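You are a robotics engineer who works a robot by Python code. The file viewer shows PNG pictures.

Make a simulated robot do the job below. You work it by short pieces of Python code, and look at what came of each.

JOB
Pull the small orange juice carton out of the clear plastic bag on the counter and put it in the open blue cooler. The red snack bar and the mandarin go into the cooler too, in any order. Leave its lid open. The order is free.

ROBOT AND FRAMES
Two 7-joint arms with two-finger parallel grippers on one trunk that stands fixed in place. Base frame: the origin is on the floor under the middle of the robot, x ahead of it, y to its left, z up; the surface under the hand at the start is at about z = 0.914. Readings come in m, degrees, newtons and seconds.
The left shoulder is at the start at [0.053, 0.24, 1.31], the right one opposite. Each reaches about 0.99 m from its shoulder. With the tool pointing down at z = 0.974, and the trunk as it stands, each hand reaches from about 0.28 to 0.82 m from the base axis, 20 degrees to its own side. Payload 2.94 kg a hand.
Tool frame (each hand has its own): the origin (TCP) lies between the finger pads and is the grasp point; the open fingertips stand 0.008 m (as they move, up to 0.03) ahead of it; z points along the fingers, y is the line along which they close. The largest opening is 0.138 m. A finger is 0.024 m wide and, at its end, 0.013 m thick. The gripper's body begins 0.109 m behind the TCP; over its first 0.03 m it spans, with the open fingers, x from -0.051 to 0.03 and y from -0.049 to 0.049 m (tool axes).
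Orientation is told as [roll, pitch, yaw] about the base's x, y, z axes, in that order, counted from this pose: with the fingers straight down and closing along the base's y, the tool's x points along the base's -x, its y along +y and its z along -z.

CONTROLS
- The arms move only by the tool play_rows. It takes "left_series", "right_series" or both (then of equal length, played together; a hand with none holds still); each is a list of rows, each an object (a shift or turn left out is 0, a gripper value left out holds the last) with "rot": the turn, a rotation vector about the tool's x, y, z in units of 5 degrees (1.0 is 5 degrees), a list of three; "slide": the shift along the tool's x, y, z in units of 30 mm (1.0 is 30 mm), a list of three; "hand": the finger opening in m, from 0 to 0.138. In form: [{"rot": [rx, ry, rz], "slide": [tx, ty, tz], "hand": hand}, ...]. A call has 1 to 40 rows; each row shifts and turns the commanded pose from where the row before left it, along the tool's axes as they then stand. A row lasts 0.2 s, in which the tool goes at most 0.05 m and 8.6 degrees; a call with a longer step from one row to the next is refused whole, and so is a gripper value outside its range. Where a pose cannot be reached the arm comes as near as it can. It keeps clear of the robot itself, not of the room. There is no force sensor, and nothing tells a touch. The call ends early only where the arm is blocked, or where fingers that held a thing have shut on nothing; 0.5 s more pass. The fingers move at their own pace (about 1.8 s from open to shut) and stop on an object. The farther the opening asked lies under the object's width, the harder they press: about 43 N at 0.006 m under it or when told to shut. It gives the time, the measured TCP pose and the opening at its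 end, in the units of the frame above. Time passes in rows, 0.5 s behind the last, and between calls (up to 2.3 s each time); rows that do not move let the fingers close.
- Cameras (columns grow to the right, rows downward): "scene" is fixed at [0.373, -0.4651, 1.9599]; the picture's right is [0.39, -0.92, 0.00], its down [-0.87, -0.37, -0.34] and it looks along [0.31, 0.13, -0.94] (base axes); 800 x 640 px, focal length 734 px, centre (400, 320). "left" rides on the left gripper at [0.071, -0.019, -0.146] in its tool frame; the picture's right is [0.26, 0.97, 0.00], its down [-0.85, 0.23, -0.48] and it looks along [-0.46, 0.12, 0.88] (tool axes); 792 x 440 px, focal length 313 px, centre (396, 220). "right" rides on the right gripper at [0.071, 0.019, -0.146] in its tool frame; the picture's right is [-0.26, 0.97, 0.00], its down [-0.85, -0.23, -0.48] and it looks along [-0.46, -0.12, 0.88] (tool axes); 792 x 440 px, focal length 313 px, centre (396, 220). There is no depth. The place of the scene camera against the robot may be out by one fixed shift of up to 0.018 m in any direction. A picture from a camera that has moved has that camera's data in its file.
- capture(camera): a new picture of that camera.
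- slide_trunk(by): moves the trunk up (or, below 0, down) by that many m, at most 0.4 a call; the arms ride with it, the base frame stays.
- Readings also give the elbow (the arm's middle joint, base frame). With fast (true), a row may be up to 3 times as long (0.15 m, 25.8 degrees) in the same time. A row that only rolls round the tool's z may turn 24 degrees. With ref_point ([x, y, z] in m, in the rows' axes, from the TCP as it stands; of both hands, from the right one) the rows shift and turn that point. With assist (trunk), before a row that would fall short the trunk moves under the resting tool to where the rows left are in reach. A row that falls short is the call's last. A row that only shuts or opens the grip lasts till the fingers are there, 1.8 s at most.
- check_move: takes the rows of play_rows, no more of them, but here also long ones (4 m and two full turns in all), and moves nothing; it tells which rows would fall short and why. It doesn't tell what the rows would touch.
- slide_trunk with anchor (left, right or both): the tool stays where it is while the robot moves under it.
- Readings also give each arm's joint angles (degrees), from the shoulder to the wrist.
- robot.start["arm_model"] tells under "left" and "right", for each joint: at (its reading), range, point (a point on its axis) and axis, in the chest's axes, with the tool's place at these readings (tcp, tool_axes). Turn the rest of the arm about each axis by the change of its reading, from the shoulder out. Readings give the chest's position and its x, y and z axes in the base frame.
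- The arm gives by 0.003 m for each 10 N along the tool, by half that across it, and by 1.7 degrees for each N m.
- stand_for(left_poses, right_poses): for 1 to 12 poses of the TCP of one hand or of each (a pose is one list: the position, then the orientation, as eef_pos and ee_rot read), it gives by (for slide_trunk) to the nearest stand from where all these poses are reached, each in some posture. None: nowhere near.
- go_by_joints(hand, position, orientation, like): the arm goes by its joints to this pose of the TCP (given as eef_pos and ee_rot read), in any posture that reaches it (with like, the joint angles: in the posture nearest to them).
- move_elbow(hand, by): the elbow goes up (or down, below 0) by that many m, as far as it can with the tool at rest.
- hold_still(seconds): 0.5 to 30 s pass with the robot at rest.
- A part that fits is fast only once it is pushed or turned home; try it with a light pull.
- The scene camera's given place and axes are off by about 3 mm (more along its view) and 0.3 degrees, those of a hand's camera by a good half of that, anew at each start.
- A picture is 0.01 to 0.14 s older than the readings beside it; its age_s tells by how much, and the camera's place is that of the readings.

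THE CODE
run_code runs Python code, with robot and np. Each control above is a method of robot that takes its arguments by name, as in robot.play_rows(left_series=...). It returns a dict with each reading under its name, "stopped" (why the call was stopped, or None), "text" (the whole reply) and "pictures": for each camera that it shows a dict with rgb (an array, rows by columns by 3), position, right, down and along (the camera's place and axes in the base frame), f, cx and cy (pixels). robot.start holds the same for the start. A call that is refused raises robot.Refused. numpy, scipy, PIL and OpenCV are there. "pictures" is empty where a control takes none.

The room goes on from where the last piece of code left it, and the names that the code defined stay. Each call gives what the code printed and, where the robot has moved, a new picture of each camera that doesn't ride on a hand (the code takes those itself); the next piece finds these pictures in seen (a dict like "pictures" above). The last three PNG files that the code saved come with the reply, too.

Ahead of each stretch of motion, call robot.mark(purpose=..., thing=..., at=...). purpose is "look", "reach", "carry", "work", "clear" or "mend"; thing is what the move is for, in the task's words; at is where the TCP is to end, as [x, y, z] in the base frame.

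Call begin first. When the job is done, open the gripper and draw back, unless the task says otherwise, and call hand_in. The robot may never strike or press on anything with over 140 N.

Request:
begin()

```text
The code runs in /workdir/runs/start0.
time: 0.0
left_eef_pos: [0.5868, -0.0444, 1.3638]
left_ee_rot: [0.0, 0.0, 0.1]
left_opening: 0.138
left_joint angles: [113.7, 25.3, -56.7, 64.7, 104.9, -115.2, 70.8]
left_elbow: [0.3954, 0.2182, 1.465]
right_eef_pos: [0.309, -0.4058, 1.3305]
right_ee_rot: [0.0, -0.1, 0.0]
right_opening: 0.138
right_joint angles: [57.2, 111.2, -21.1, 109.4, -57.3, 113.7, -150.2]
right_elbow: [0.0606, -0.5955, 1.4354]
trunk travel left (down, up): [-0.453, 0.281]
chest position: [0.0116, -0.0009, 1.2816]
chest axes: [[0.9994, 0.0002, -0.0337], [-0.0002, 1.0, 0.0004], [0.0337, -0.0004, 0.9994]]
at 0 s; pictures: scene
```

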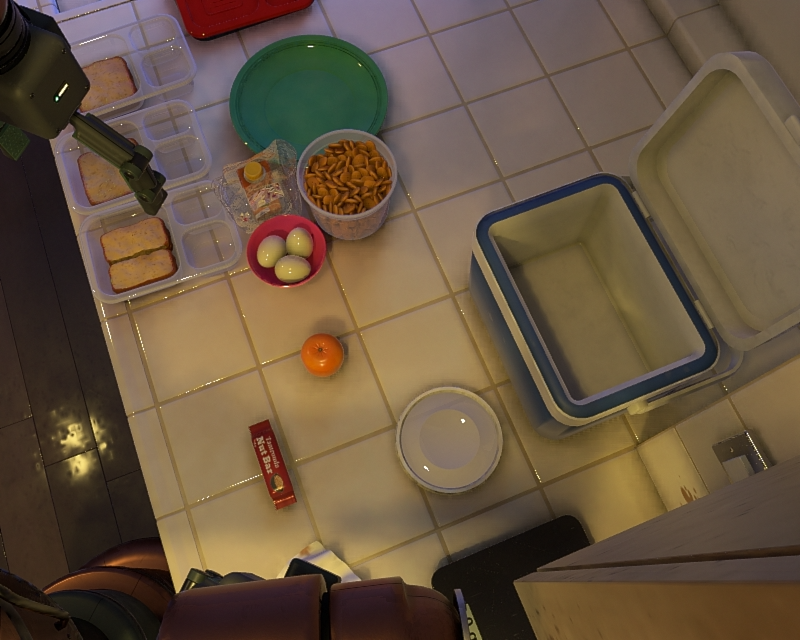

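```python
from PIL import Image
print(robot.start.keys())
print(robot.start['text'])
print(robot.start['arm_model'])
S=robot.capture(camera='scene')['pictures']['scene']
print({k:v for k,v in S.items() if k!='rgb'})
L=robot.capture(camera='left')['pictures']['left']
R=robot.capture(camera='right')['pictures']['right']
print({k:v for k,v in L.items() if k!='rgb'})
print({k:v for k,v in R.items() if k!='rgb'})
Image.fromarray(L['rgb']).save('l.png');Image.fromarray(R['rgb']).save('r.png')
Image.fromarray(S['rgb']).crop((180,100,420,320)).resize((1080,990),Image.LANCZOS).save('s.png')
```

```text
dict_keys(['stopped', 'text', 'time', 'left_eef_pos', 'left_ee_rot', 'left_opening', 'left_joint angles', 'left_elbow', 'right_eef_pos', 'right_ee_rot', 'right_opening', 'right_joint angles', 'right_elbow', 'trunk travel left (down, up)', 'chest position', 'chest axes', 'pictures', 'arm_model'])
time: 0.0
left_eef_pos: [0.5868, -0.0444, 1.3638]
left_ee_rot: [0.0, 0.0, 0.1]
left_opening: 0.138
left_joint angles: [113.7, 25.3, -56.7, 64.7, 104.9, -115.2, 70.8]
left_elbow: [0.3954, 0.2182, 1.465]
right_eef_pos: [0.309, -0.4058, 1.3305]
right_ee_rot: [0.0, -0.1, 0.0]
right_opening: 0.138
right_joint angles: [57.2, 111.2, -21.1, 109.4, -57.3, 113.7, -150.2]
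right_elbow: [0.0606, -0.5955, 1.4354]
trunk travel left (down, up): [-0.453, 0.281]
chest position: [0.0116, -0.0009, 1.2816]
chest axes: [[0.9994, 0.0002, -0.0337], [-0.0002, 1.0, 0.0004], [0.0337, -0.0004, 0.9994]]
{'left': {'at': [113.72, 25.28, -56.65, 64.74, 104.9, -115.17, 70.79], 'range': [[-66.0, 170.0], [-23.0, 147.0], [-147.0, 147.0], [2.0, 144.0], [-164.0, 164.0], [-115.0, 115.0], [-172.0, 172.0]], 'point': [[0.0197, 0.1754, 0.0001], [0.0397, 0.2403, 0.0293], [0.1414, 0.2422, 0.0768], [0.3754, 0.2165, 0.1964], [0.4343, 0.1354, 0.2528], [0.5628, -0.0438, 0.3571], [0.5647, -0.0439, 0.3021]], 'axis': [[0.0001, -0.9554, -0.2952], [-0.4025, -0.2702, 0.8746], [-0.9063, -0.017, -0.4223], [0.4071, -0.3034, -0.8615], [-0.284, 0.8544, -0.4351], [-0.9436, -0.3296, -0.0313], [-0.0332, 0.0003, 0.9995]], 'slides': [False, False, False, False, False, False, False], 'tcp': [0.5714, -0.0439, 0.1002], 'tool_axes': [[-0.9995, -0.0007, -0.0332], [-0.0007, 1.0, -0.0003], [0.0332, -0.0003, -0.9995]]}, 'right': {'at': [57.23, 111.2, -21.11, 109.42, -57.3, 113.72, -150.24], 'range': [[-66.0, 170.0], [-23.0, 147.0], [-147.0, 147.0], [2.0, 144.0], [-164.0, 164.0], [-115.0, 115.0], [-172.0, 172.0]], 'point': [[0.0196, -0.1745, 0.0002], [0.038, -0.2454, 0.0098], [0.0314, -0.3512, 0.047], [0.0415, -0.5932, 0.152], [0.1346, -0.5695, 0.2153], [0.2855, -0.4057, 0.3149], [0.2874, -0.4058, 0.2599]], 'axis': [[-0.0001, -0.9552, 0.2959], [-0.5411, -0.2488, -0.8033], [-0.059, -0.9417, 0.3313], [-0.5877, 0.301, 0.751], [0.7806, 0.4549, 0.4285], [-0.4964, 0.8679, -0.0171], [0.0336, -0.0004, -0.9994]], 'slides': [False, False, False, False, False, False, False], 'tcp': [0.2942, -0.4058, 0.058], 'tool_axes': [[-0.9994, -0.0004, -0.0336], [-0.0004, 1.0, -0.0005], [0.0336, -0.0004, -0.9994]]}}
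{'position': array([ 0.373 , -0.4651,  1.9599]), 'right': array([ 0.3908, -0.9205,  0.    ]), 'down': array([-0.8665, -0.3678, -0.3376]), 'along': array([ 0.3107,  0.1319, -0.9413]), 'f': 734.2, 'cx': 400.0, 'cy': 320.0, 'age_s': 0.087}
{'position': array([ 0.5158, -0.0638,  1.5083]), 'right': array([-0.2622,  0.965 ,  0.001 ]), 'down': array([0.8491, 0.2303, 0.4754]), 'along': array([ 0.4585,  0.1254, -0.8798]), 'f': 313.1, 'cx': 396.0, 'cy': 220.0, 'age_s': 0.068}
{'position': array([ 0.2377, -0.3878,  1.474 ]), 'right': array([2.619e-01, 9.651e-01, 3.000e-04]), 'down': array([ 0.849 , -0.2306,  0.4755]), 'along': array([ 0.4589, -0.1244, -0.8797]), 'f': 313.1, 'cx': 396.0, 'cy': 220.0, 'age_s': 0.086}
at 0 s; pictures: l.png, r.png, s.png
```

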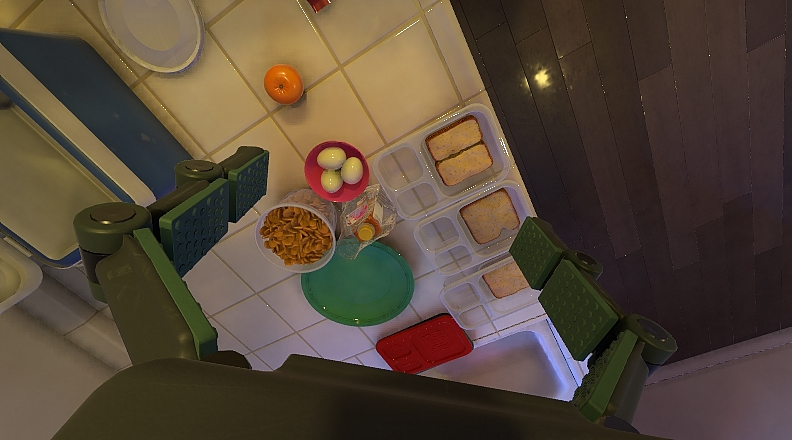

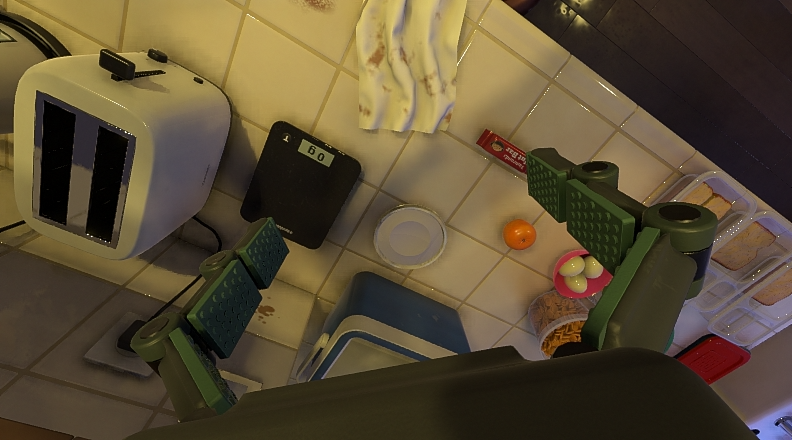

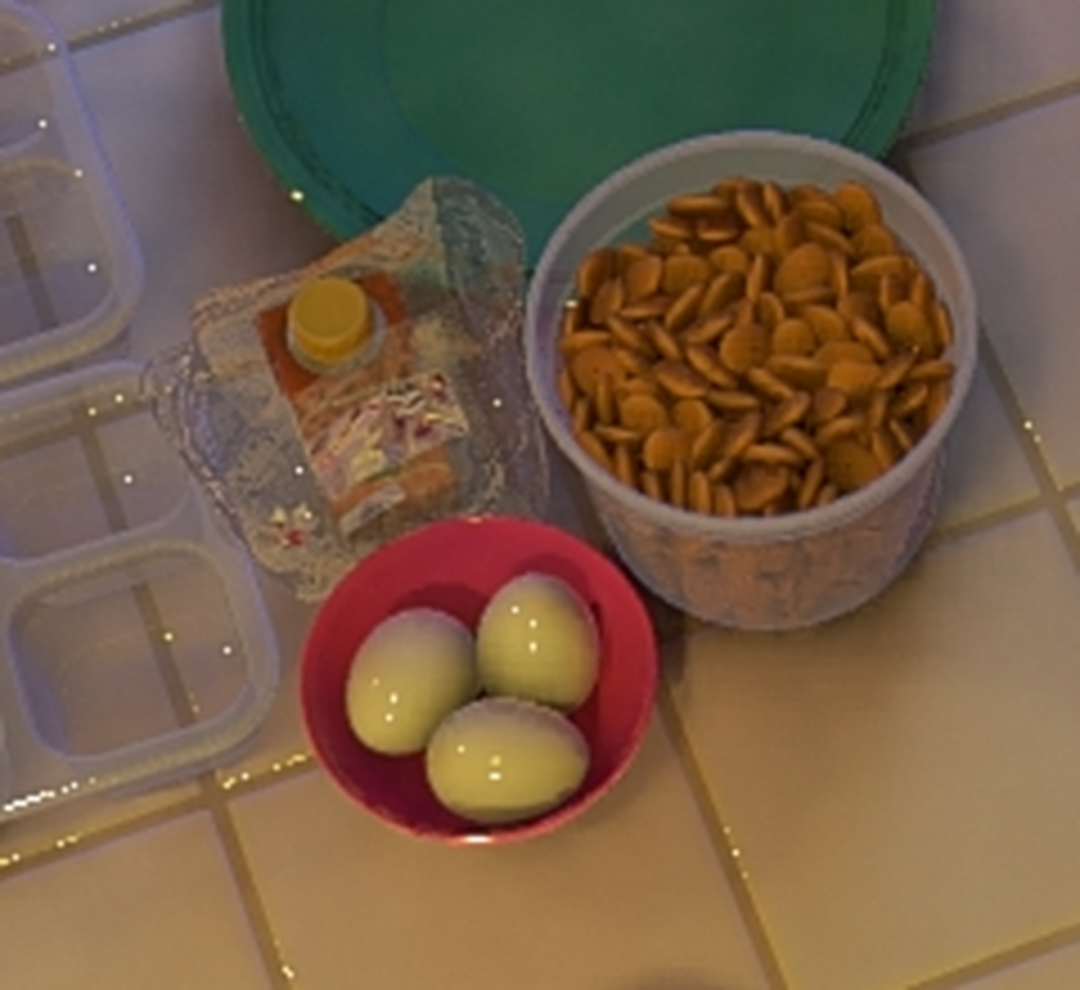

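```python
from scipy.spatial.transform import Rotation as Rot
from PIL import ImageDraw
def ray(P,u,v):
    d=P['along']+P['right']*(u-P['cx'])/P['f']+P['down']*(v-P['cy'])/P['f']
    return np.array(P['position']),d/np.linalg.norm(d)
def onz(P,u,v,z):
    o,d=ray(P,u,v); return o+d*(z-o[2])/d[2]
def proj(P,p):
    q=np.array(p)-P['position']; a=q@P['along']
    return np.array([P['cx']+P['f']*(q@P['right'])/a,P['cy']+P['f']*(q@P['down'])/a])
def tri(*obs):
    A=np.zeros((3,3));b=np.zeros(3)
    for P,u,v in obs:
        o,d=ray(P,u,v);M=np.eye(3)-np.outer(d,d);A+=M;b+=M@o
    p=np.linalg.solve(A,b)
    return p.round(4),[ (proj(P,p)-[u,v]).round(1) for P,u,v in obs]
def crop(P,box,name,s=None,gamma=1.0,grid=True):
    im=P['rgb'].astype(float)/255
    im=(255*im**gamma).astype(np.uint8)
    w,h=box[2]-box[0],box[3]-box[1]
    s=s or max(1,int(1000/max(w,h)))
    I=Image.fromarray(im).crop(box).resize((w*s,h*s),Image.BICUBIC)
    if grid:
        d=ImageDraw.Draw(I); st=10 if w<=200 else 20
        for x in range((box[0]//st+1)*st,box[2],st):
            X=(x-box[0]+.5)*s; d.line([(X,0),(X,8)],fill='cyan'); d.text((X-8,10),str(x),fill='cyan')
        for y in range((box[1]//st+1)*st,box[3],st):
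            Y=(y-box[1]+.5)*s; d.line([(0,Y),(8,Y)],fill='cyan'); d.text((10,Y-5),str(y),fill='cyan')
    I.save(name); return I
S0,L0,R0=S,L,R
crop(L0,(310,160,430,280),'l.png',gamma=.7)
crop(S0,(200,125,320,245),'s.png',gamma=.7)
crop(S0,(440,130,800,470),'c.png',s=3,gamma=.7)
print('mand',tri((S0,322,354),(L0,283,84),(R0,519,234)))
print('cap',tri((S0,253,169),(L0,366,232)))
print('egg',tri((S0,292,268),(L0,332,158),(R0,571,266)))
```

```text
mand (array([ 0.616 , -0.2352,  0.9328]), [array([-1.9,  1.3]), array([-0.4,  1.5]), array([-0.8,  0.2])])
cap (array([ 0.8183, -0.0388,  1.0084]), [array([-0.1,  1.9]), array([0. , 1.4])])
egg (array([ 0.7225, -0.1348,  0.9337]), [array([-2. ,  0.8]), array([-1.3,  1.7]), array([-0.7, -0.7])])
at 0 s; pictures: l.png, s.png, c.png
```

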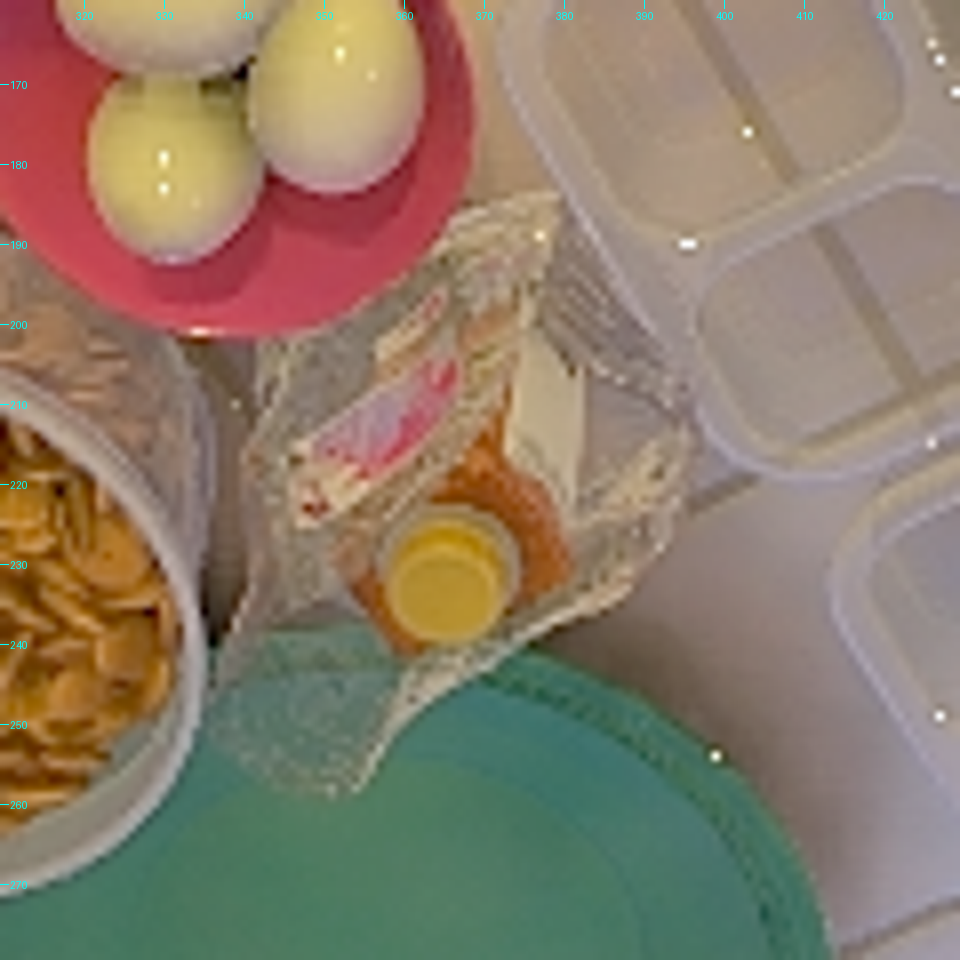

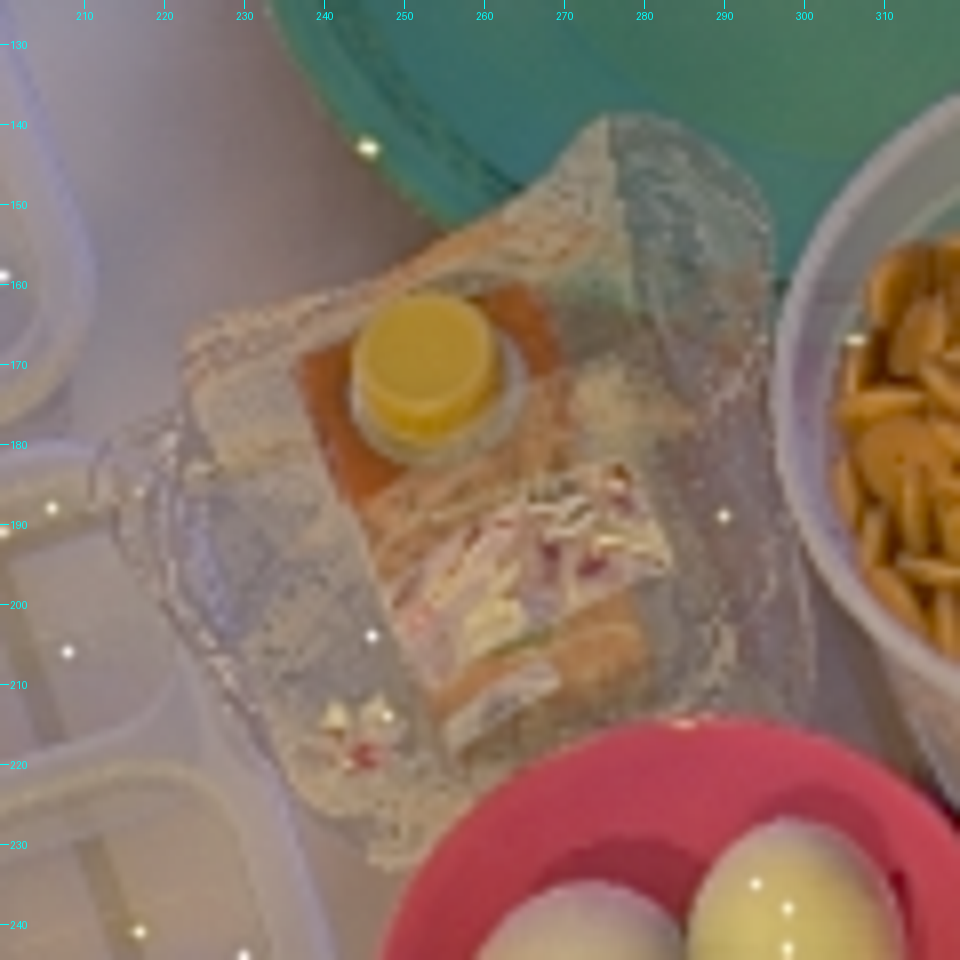

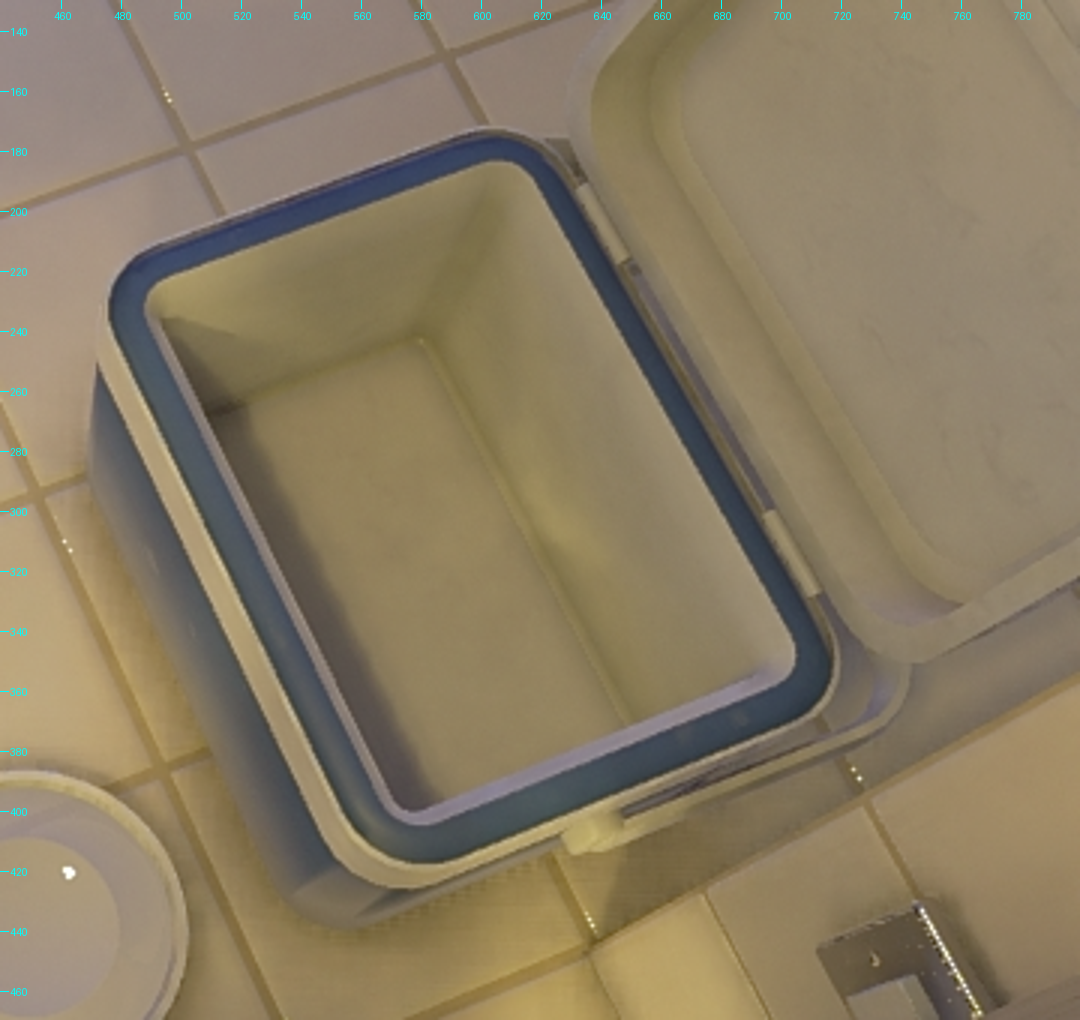

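```python
import cv2
def ortho(P,z,xr,yr,res=0.001,gamma=.7,name=None,step=0.05):
    xs=np.arange(xr[1],xr[0],-res);ys=np.arange(yr[1],yr[0],-res)
    X,Y=np.meshgrid(xs,ys,indexing='ij')
    Q=np.stack([X,Y,np.full_like(X,z)],-1)-P['position']
    a=Q@P['along']; a=np.where(a>0.01,a,np.nan)
    u=P['cx']+P['f']*(Q@P['right'])/a; v=P['cy']+P['f']*(Q@P['down'])/a
    im=cv2.remap(P['rgb'],np.nan_to_num(u,nan=-9).astype('f4'),np.nan_to_num(v,nan=-9).astype('f4'),cv2.INTER_CUBIC)
    I=Image.fromarray((255*(im/255.)**gamma).astype('u1'));d=ImageDraw.Draw(I)
    for x in np.arange(np.ceil(xr[0]/step)*step,xr[1],step):
        r=(xr[1]-x)/res; d.text((2,r-5),'%.2f'%x,fill='cyan')
        for y in np.arange(np.ceil(yr[0]/step)*step,yr[1],step):
            c=(yr[1]-y)/res; d.line([(c-2,r),(c+2,r)],fill='cyan');d.line([(c,r-2),(c,r+2)],fill='cyan')
    for y in np.arange(np.ceil(yr[0]/step)*step,yr[1],step):
        d.text(((yr[1]-y)/res-12,2),'%.2f'%y,fill='cyan')
    if name:I.save(name)
    return I
ortho(S0,.914,(0.1,1.2),(-.9,.3),.0012,name='s.png')
ortho(L0,.914,(0.1,1.2),(-.9,.3),.0012,name='l.png')
ortho(R0,.914,(0.1,1.2),(-.9,.3),.0012,name='r.png');
```

```text
at 0 s; pictures: s.png, l.png, r.png
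```

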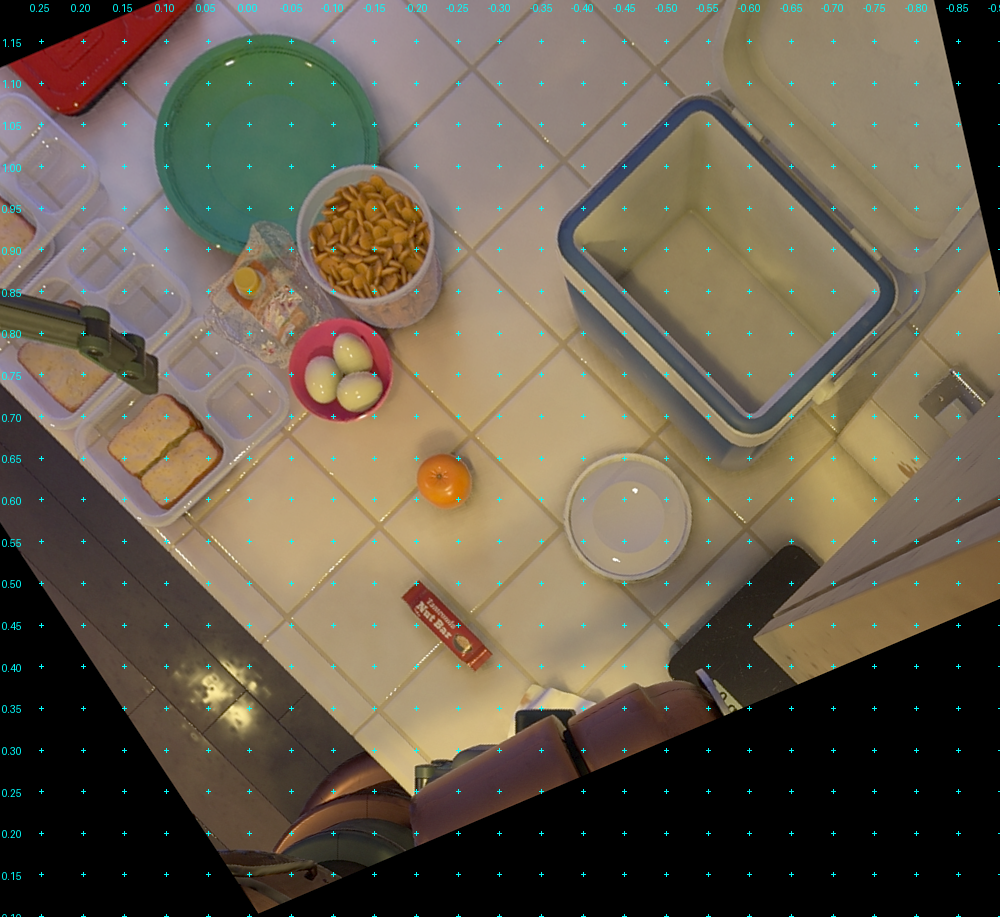

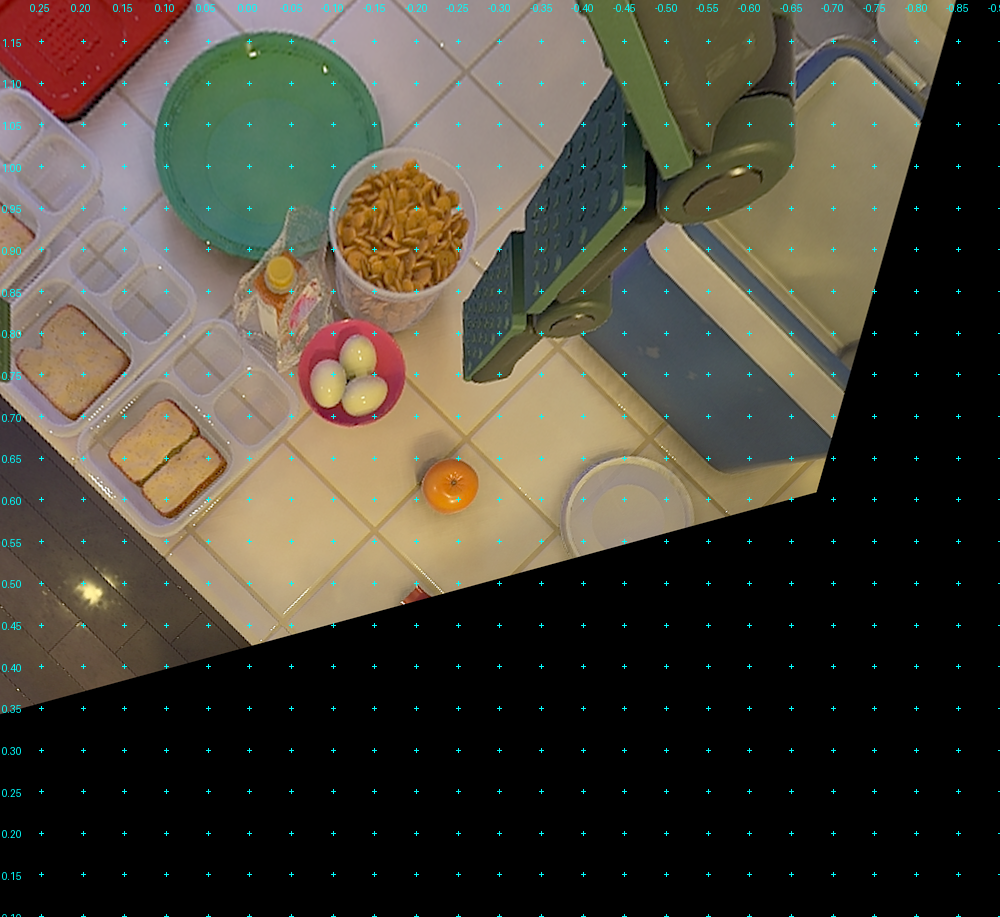

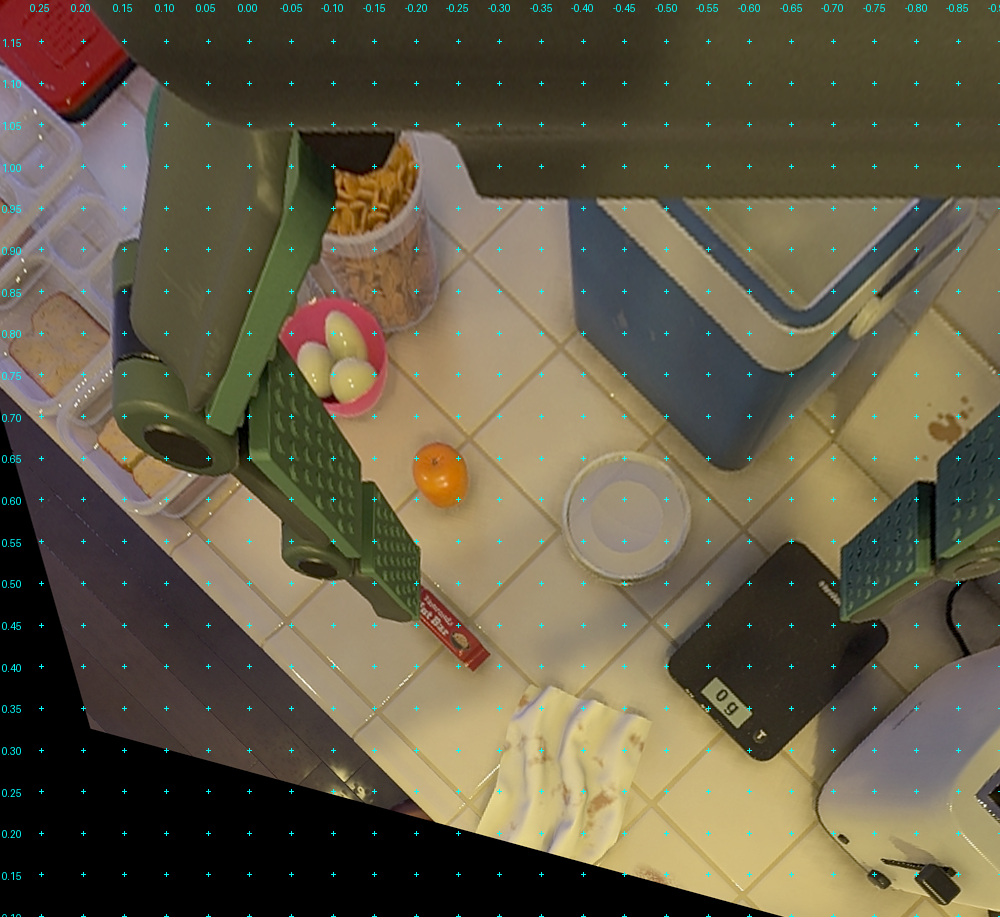

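```python
def side(ims,name):
    W=sum(i.width for i in ims);H=max(i.height for i in ims);I=Image.new('RGB',(W,H));x=0
    for i in ims:I.paste(i,(x,0));x+=i.width
    I.save(name)
for z,n in [(1.07,'a'),(1.09,'b')]:
    side([ortho(P,z,(0.55,1.05),(-.8,-.3),.001) for P in (S0,L0,R0)],n+'.png')
for p in [[0.79,-0.55,0.96,0,0,-45],[0.79,-0.55,1.2,0,0,-45],[0.818,-0.039,0.99,0,0,45],[0.818,-0.039,0.99,0,0,-45],[0.818,-0.039,1.2,0,0,45],[.616,-.235,.935,0,0,0],[.445,-.235,.92,0,0,45]]:
    print(p,robot.stand_for(right_poses=[p])['text'])
```

```text
[0.79, -0.55, 0.96, 0, 0, -45] by: None
[0.79, -0.55, 1.2, 0, 0, -45] by: None
[0.818, -0.039, 0.99, 0, 0, 45] by: None
[0.818, -0.039, 0.99, 0, 0, -45] by: None
[0.818, -0.039, 1.2, 0, 0, 45] by: None
[0.616, -0.235, 0.935, 0, 0, 0] by: 0.0
[0.445, -0.235, 0.92, 0, 0, 45] by: 0.0
at 0 s; pictures: scene, a.png, b.png
```

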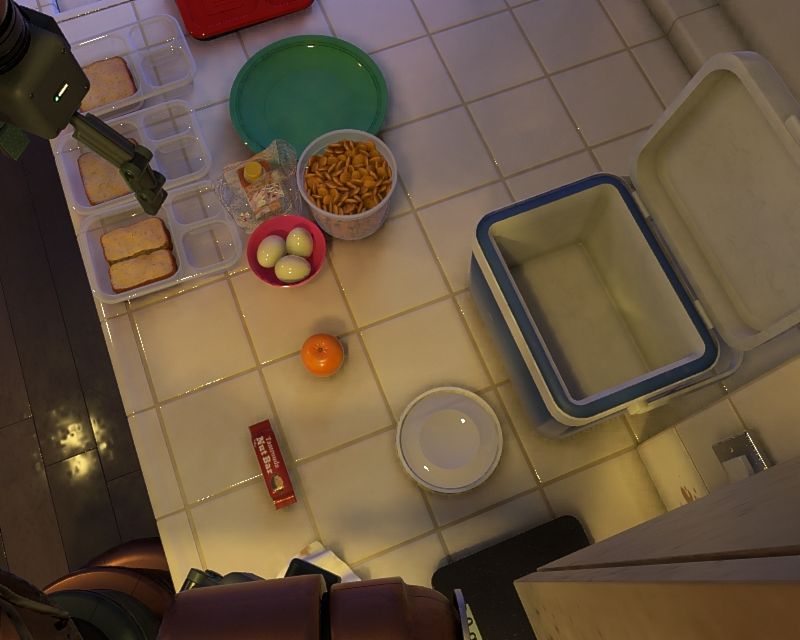

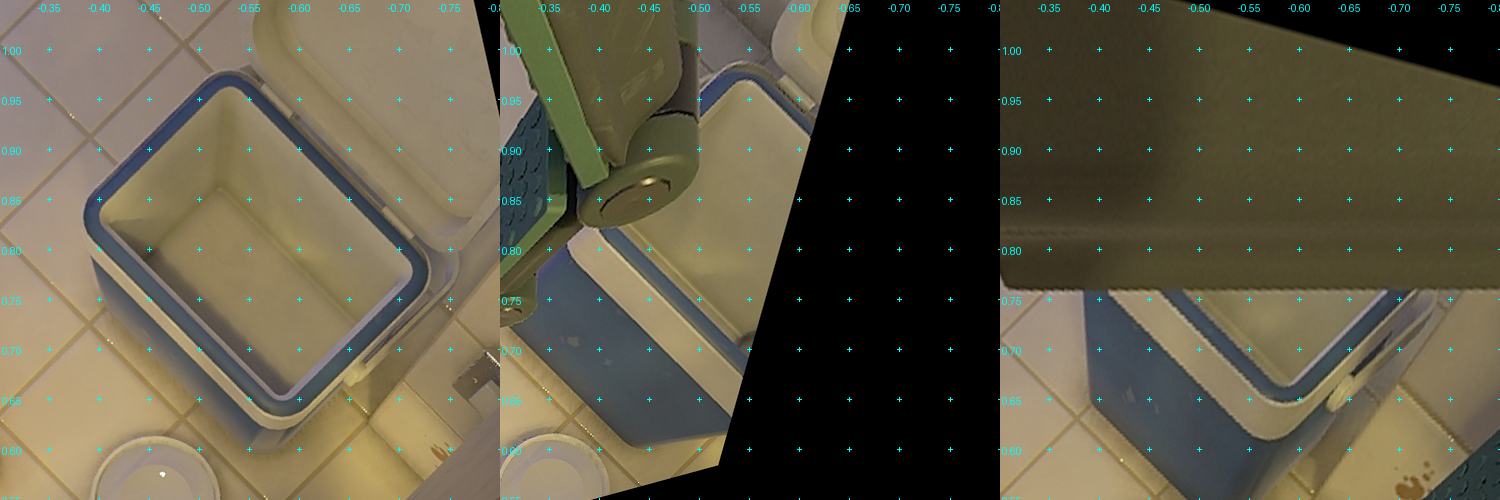

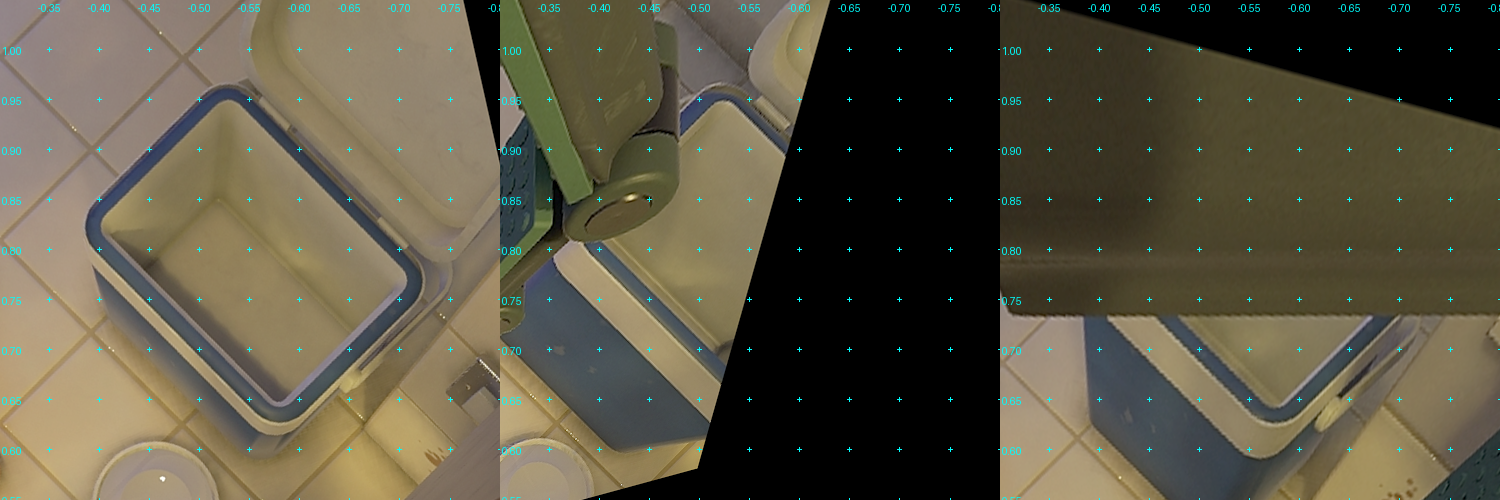

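```python
s2=2**.5
def ab(a,b,z): return np.array([(a+b)/s2,(a-b)/s2,z])
def toab(p): return np.array([(p[0]+p[1])/s2,(p[0]-p[1])/s2,p[2]])
for z in (0.6,0.8,0.96,1.1,1.25):
    lo,hi=.6,1.0;by=None
    for i in range(7):
        m=(lo+hi)/2; r=robot.stand_for(right_poses=[[m,-.245,z,0,0,0]])
        if r['by'] is None: hi=m
        else: lo=m;by=r['by']
    print(z,lo,by)
print(robot.check_move(right_series=[{'slide':[-.5/.03,0,.3/.03]}])['text'])
```

```text
0.6 0.878125 -0.4
0.8 0.8562500000000001 -0.4
0.96 0.7906250000000001 -0.3
1.1 0.74375 0.0
1.25 0.734375 0.2
right hand would fall short: row 1 (row 1: joint 7 at its end (1 is at the shoulder); short by 0.151 m and 0.0 degrees; no clear posture reaches the last pose from here; it does with the tool turned by [0.0, -30.0, 0.0] degrees about the base axes; with assist the robot looks for a place from which the rows are in reach)
at 0 s; pictures: scene
```

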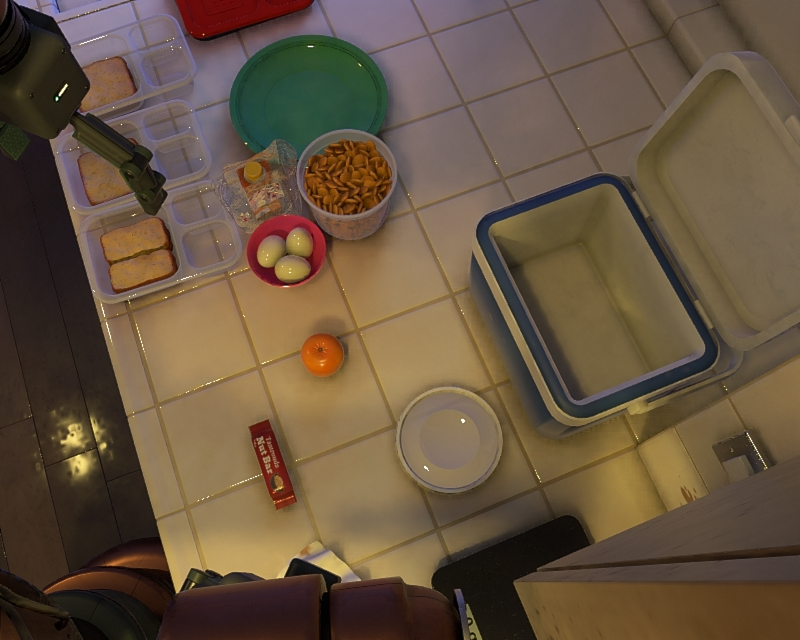

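```python
for z in (0.75,0.85,0.95):
    out=[];last='x'
    for x in np.arange(.66,.89,.01):
        r=robot.stand_for(right_poses=[[x,-.245,z,0,0,180]])['by']
        if r!=last: out.append((round(x,3),r)); last=r
        if r is None: break
    print(z,out)
```

```text
0.75 [(np.float64(0.66), -0.2), (np.float64(0.69), -0.3), (np.float64(0.73), -0.4), (np.float64(0.87), None)]
0.85 [(np.float64(0.66), -0.2), (np.float64(0.7), -0.3), (np.float64(0.72), -0.4), (np.float64(0.85), None)]
0.95 [(np.float64(0.66), -0.1), (np.float64(0.67), -0.2), (np.float64(0.68), -0.3), (np.float64(0.8), None)]
at 0 s; pictures: scene
```

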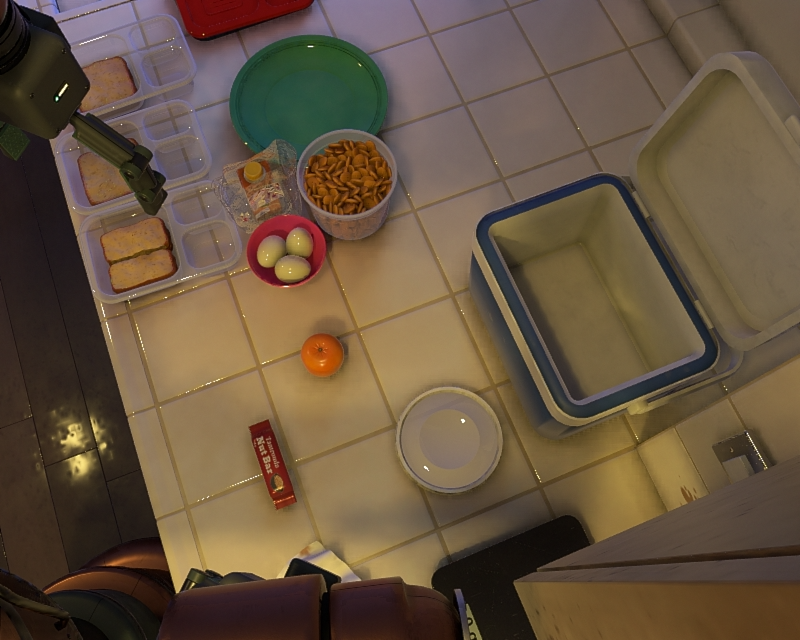

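```python
from scipy.optimize import least_squares
AM=robot.start['arm_model']
R00=np.diag([-1.,1,-1])
def e2R(e): return Rot.from_euler('xyz',e,degrees=True).as_matrix()@R00
def R2e(R): return Rot.from_matrix(R@R00.T).as_euler('xyz',degrees=True)
def rod(a,t):
    K=np.array([[0,-a[2],a[1]],[a[2],0,-a[0]],[-a[1],a[0],0]]); return np.eye(3)+np.sin(t)*K+(1-np.cos(t))*K@K
def chest_of(r): return np.array(r['chest position']),np.array(r['chest axes']).T
CH=chest_of(robot.start)
def fk(h,q,ch=None):
    cp,cR=ch or CH; m=AM[h]; R=cR.copy();t=cp.copy();pts=[];axs=[]
    for i in range(7):
        a=np.array(m['axis'][i]);a/=np.linalg.norm(a);p=np.array(m['point'][i])
        pts.append(R@p+t);axs.append(R@a)
        Ri=rod(a,np.radians(q[i]-m['at'][i])); t=t+R@(p-Ri@p);R=R@Ri
    return R@np.array(m['tcp'])+t,R@np.array(m['tool_axes']).T,np.array(pts),np.array(axs)
def ik(h,p,R,q0,ch=None,w=1e-4):
    rg=np.array(AM[h]['range'])
    def f(q):
        P,RR,_,_=fk(h,q,ch); return np.r_[(P-p),0.3*Rot.from_matrix(RR@R.T).as_rotvec(),w*np.radians(q-q0)]
    s=least_squares(f,np.clip(q0,rg[:,0]+1,rg[:,1]-1),bounds=(rg[:,0],rg[:,1]),x_scale=50,max_nfev=100)
    return s.x,np.linalg.norm(s.fun[:6])
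np.set_printoptions(precision=3,suppress=True,linewidth=160)
qR=np.array(robot.start['right_joint angles']);qL=np.array(robot.start['left_joint angles'])
print(fk('right',qR)[:3]); print(fk('left',qL)[:3])
print(fk('right',np.zeros(7)))
rng=np.random.default_rng(0)
for yaw in (0,180,90,-90):
    print(yaw)
    for k in range(6):
        rg=np.array(AM['right']['range']);q0=rng.uniform(rg[:,0],rg[:,1])
        q,e=ik('right',np.array([.72,-.245,.96]),e2R([0,0,yaw]),q0)
        if e<2e-3: print(q.round(0),fk('right',q)[2][3])
```

```text
(array([ 0.308, -0.407,  1.329]), array([[-1.,  0., -0.],
       [ 0.,  1.,  0.],
       [ 0.,  0., -1.]]), array([[ 0.031, -0.175,  1.281],
       [ 0.05 , -0.246,  1.29 ],
       [ 0.045, -0.352,  1.327],
       [ 0.058, -0.594,  1.432],
       [ 0.154, -0.571,  1.492],
       [ 0.308, -0.407,  1.586],
       [ 0.308, -0.407,  1.531]]))
(array([ 0.586, -0.044,  1.362]), array([[-1.   , -0.002, -0.001],
       [-0.002,  1.   ,  0.001],
       [ 0.001,  0.001, -1.   ]]), array([[ 0.031,  0.175,  1.281],
       [ 0.052,  0.239,  1.31 ],
       [ 0.155,  0.241,  1.354],
       [ 0.393,  0.216,  1.465],
       [ 0.454,  0.135,  1.519],
       [ 0.587, -0.044,  1.619],
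       [ 0.587, -0.044,  1.564]]))
(array([-0.002, -0.315,  0.305]), array([[-0.999, -0.   , -0.034],
       [-0.   ,  1.   , -0.   ],
       [ 0.034, -0.   , -0.999]]), array([[ 0.031, -0.175,  1.281],
       [ 0.031, -0.249,  1.281],
       [ 0.027, -0.249,  1.169],
       [ 0.05 , -0.249,  0.906],
       [ 0.015, -0.249,  0.796],
       [ 0.007, -0.315,  0.561],
       [ 0.005, -0.315,  0.506]]), array([[ 0.01 , -0.955,  0.295],
       [-0.999, -0.   ,  0.033],
       [-0.034, -0.   , -0.999],
       [ 0.   , -1.   ,  0.   ],
       [-0.034,  0.   , -0.999],
       [ 0.   , -1.   , -0.   ],
       [-0.034, -0.   , -0.999]]))
0
[ 104.   -1.  147.   44. -122.  -70.  -14.] [ 0.41  -0.125  1.322]
[ 95.  -8. 116.  43. -94. -81. -17.] [ 0.404 -0.111  1.271]
[  67.   33.  -34.   44. -125.   97. -167.] [ 0.394 -0.364  1.192]
180
[  61.   28.  -33.   65.   53. -105. -148.] [ 0.384 -0.346  1.148]
[ 95. -11. 112.  68.  93.  83. -41.] [ 0.397 -0.095  1.263]
[ 80.  41. -80.  43. -84.  81.  17.] [ 0.404 -0.377  1.271]
90
[  64.   30.  -23.   46. -136.  101.  101.] [ 0.391 -0.354  1.174]
[  96.   -7.  120.   43.  -97.  -79. -107.] [ 0.405 -0.112  1.277]
[  64.   33.  -43.   66.   62. -100.  -55.] [ 0.386 -0.367  1.172]
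[  63.   32.  -39.   66.   59. -102.  -56.] [ 0.385 -0.359  1.163]
-90
[  93.   43. -104.   68.  110.  -67.  128.] [ 0.406 -0.366  1.342]
[ 84.  42. -90.  43. -76.  77. -73.] [ 0.406 -0.375  1.288]
[ 108.    2.  146.   66.   64.   64. -126.] [ 0.41  -0.134  1.358]
[ 87. -10.  91.  43. -73. -90.  73.] [ 0.399 -0.113  1.229]
[ 81.  44. -80.  68.  92. -80. 130.] [ 0.398 -0.392  1.278]
at 0 s; pictures: none, as the robot has not moved
```

```python
robot.mark(purpose='reach',thing='red snack bar',at=[0.309,-0.406,1.13])
st=robot.slide_trunk(by=-0.2);print(st['text'])
CH=chest_of(st)
def cap(c): return robot.capture(camera=c)['pictures'][c]
def sv(P,n,g=.75): Image.fromarray((255*(P['rgb']/255.)**g).astype('u1')).save(n)
L1=cap('left');R1=cap('right');sv(L1,'l.png');sv(R1,'r.png')
```

```text
time: 3.3
left_eef_pos: [0.5868, -0.0451, 1.163]
left_ee_rot: [0.1, -0.2, 0.1]
left_opening: 0.138
left_joint angles: [119.9, 31.6, -55.4, 77.9, 109.8, -114.9, 80.9]
left_elbow: [0.4437, 0.248, 1.2639]
right_eef_pos: [0.309, -0.407, 1.13]
right_ee_rot: [0.0, -0.1, 0.0]
right_opening: 0.138
right_joint angles: [74.7, 127.5, -36.1, 115.7, -50.6, 107.7, -157.2]
right_elbow: [0.0274, -0.571, 1.2637]
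trunk travel left (down, up): [-0.253, 0.481]
chest position: [0.059, 0.0002, 1.0826]
chest axes: [[0.9867, 0.0, -0.1624], [0.0001, 1.0, 0.0004], [0.1624, -0.0004, 0.9867]]
at 3 s; pictures: scene, l.png, r.png
```

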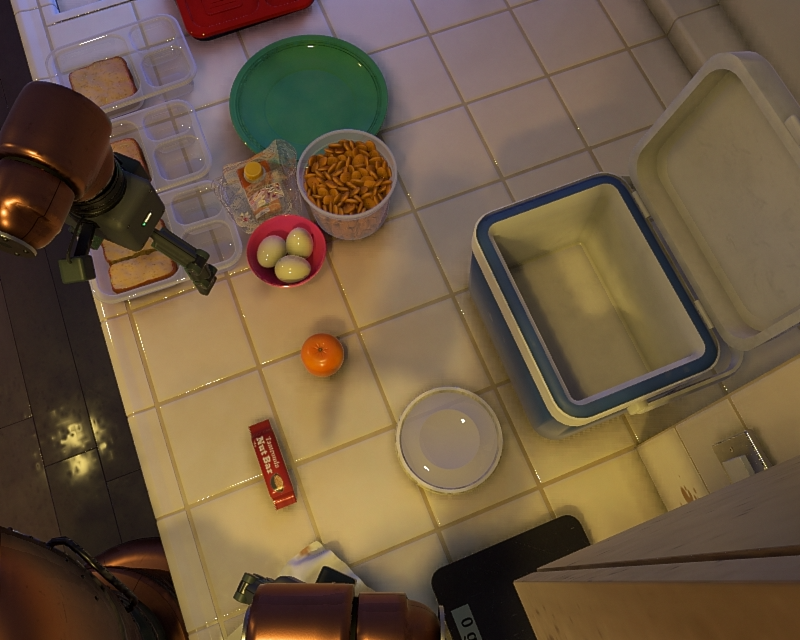

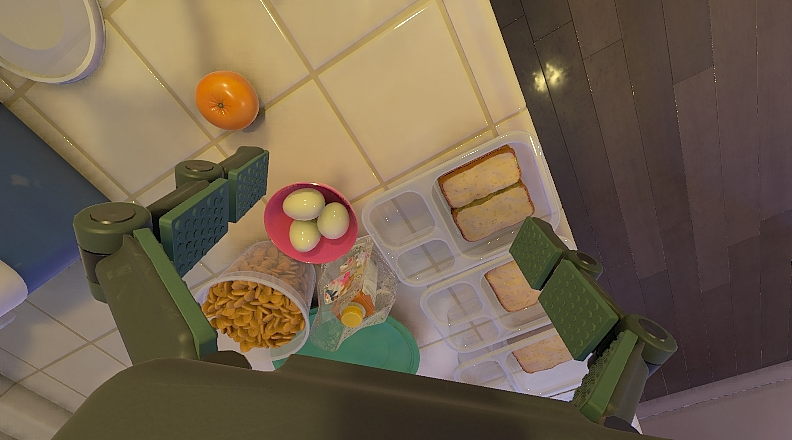

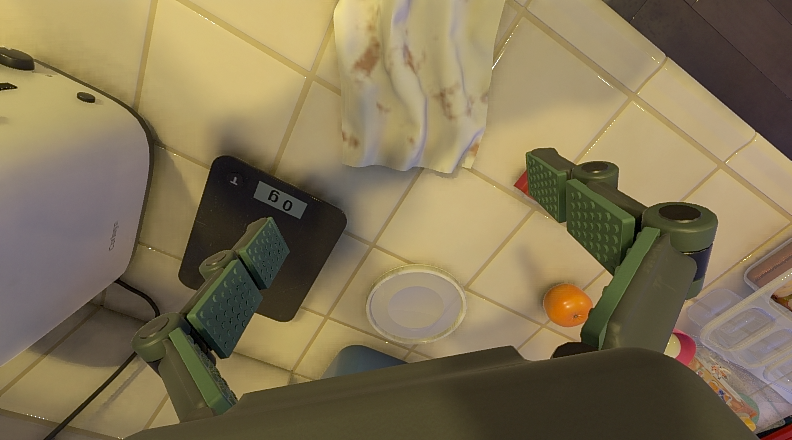

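```python
def avg(c,n=6):
    Ps=[cap(c) for i in range(n)];P=dict(Ps[-1]);P['rgb']=np.mean([p['rgb'] for p in Ps],0).round().astype('u1');return P
S1=avg('scene');L1=avg('left');R1=avg('right')
def oab(P,z,ar,br,res=.0005,gamma=.7,step=.02,raw=False):
    A,B=np.meshgrid(np.arange(ar[1],ar[0],-res),np.arange(br[0],br[1],res),indexing='ij')
    Q=np.stack([(A+B)/s2,(A-B)/s2,np.full_like(A,z)],-1)-P['position']
    a=Q@P['along'];u=P['cx']+P['f']*(Q@P['right'])/a; v=P['cy']+P['f']*(Q@P['down'])/a
    im=cv2.remap(P['rgb'],u.astype('f4'),v.astype('f4'),cv2.INTER_CUBIC)
    if raw: return im,A[:,0],B[0]
    I=Image.fromarray((255*(im/255.)**gamma).astype('u1'));d=ImageDraw.Draw(I)
    for x in np.arange(np.ceil(ar[0]/step)*step,ar[1],step):
        r=(ar[1]-x)/res; d.text((2,r-5),'%.2f'%x,fill='cyan')
        for y in np.arange(np.ceil(br[0]/step)*step,br[1],step):
            c=(y-br[0])/res; d.line([(c-1,r),(c+1,r)],fill='cyan');d.line([(c,r-1),(c,r+1)],fill='cyan')
    for y in np.arange(np.ceil(br[0]/step)*step,br[1],step):
        d.text(((y-br[0])/res-12,2),'%.2f'%y,fill='cyan')
    return I
def cross(P,a,b):
    im,A,B=oab(P,.914,(a-.025,a+.025),(b-.025,b+.025),raw=True)
    g=im[...,2].astype(float)/(im[...,0]+1.)
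    out=[]
    for ax,C in ((1,A),(0,B)):
        pr=np.median(g,ax);pr=np.polyval(np.polyfit(C,pr,1),C)-pr;w=np.clip(pr-.5*pr.max(),0,None);out.append((w*C).sum()/w.sum())
    return np.array(out)
cams=dict(S=S1,L0=L0,L1=L1,R0=R0,R1=R1)
X={(0.293,0.510):'S L0 L1 R0',(0.293,0.664):'S L0 L1 R0',(0.139,0.664):'S L0 R0 R1',(0.293,0.356):'S L0 L1 R0 R1',(0.139,0.356):'S R0 R1',(-.015,.664):'R0 R1 S',(0.139,0.818):'S L0 R0',(0.6,0.818):'S L0'}
for (a,b),cs in X.items():
    print((a,b),{c:cross(cams[c],a,b).round(4).tolist() for c in cs.split()})
crop(L1,(295,230,415,360),'l.png',gamma=.8)
crop(R1,(670,340,790,440),'r.png',gamma=.8);
```

```text
(0.293, 0.51) {'S': [0.2942, 0.5129], 'L0': [0.2947, 0.505], 'L1': [0.2958, 0.5056], 'R0': [0.2958, 0.5308]}
(0.293, 0.664) {'S': [0.2937, 0.6682], 'L0': [0.295, 0.6607], 'L1': [0.296, 0.6614], 'R0': [0.2924, 0.6396]}
(0.139, 0.664) {'S': [0.1373, 0.6672], 'L0': [0.1415, 0.6601], 'R0': [0.1378, 0.6628], 'R1': [0.1406, 0.6613]}
(0.293, 0.356) {'S': [0.2949, 0.3573], 'L0': [0.268, 0.3491], 'L1': [0.2942, 0.3603], 'R0': [0.2924, 0.3541], 'R1': [0.2914, 0.3537]}
(0.139, 0.356) {'S': [0.1385, 0.3568], 'R0': [0.137, 0.3538], 'R1': [0.1371, 0.3536]}
(-0.015, 0.664) {'R0': [-0.0181, 0.6628], 'R1': [-0.0171, 0.6618], 'S': [-0.0184, 0.667]}
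(0.139, 0.818) {'S': [0.1368, 0.8224], 'L0': [0.1391, 0.8163], 'R0': [0.1372, 0.8178]}
(0.6, 0.818) {'S': [0.6067, 0.8161], 'L0': [0.6122, 0.8091]}
at 3 s; pictures: l.png, r.png
```

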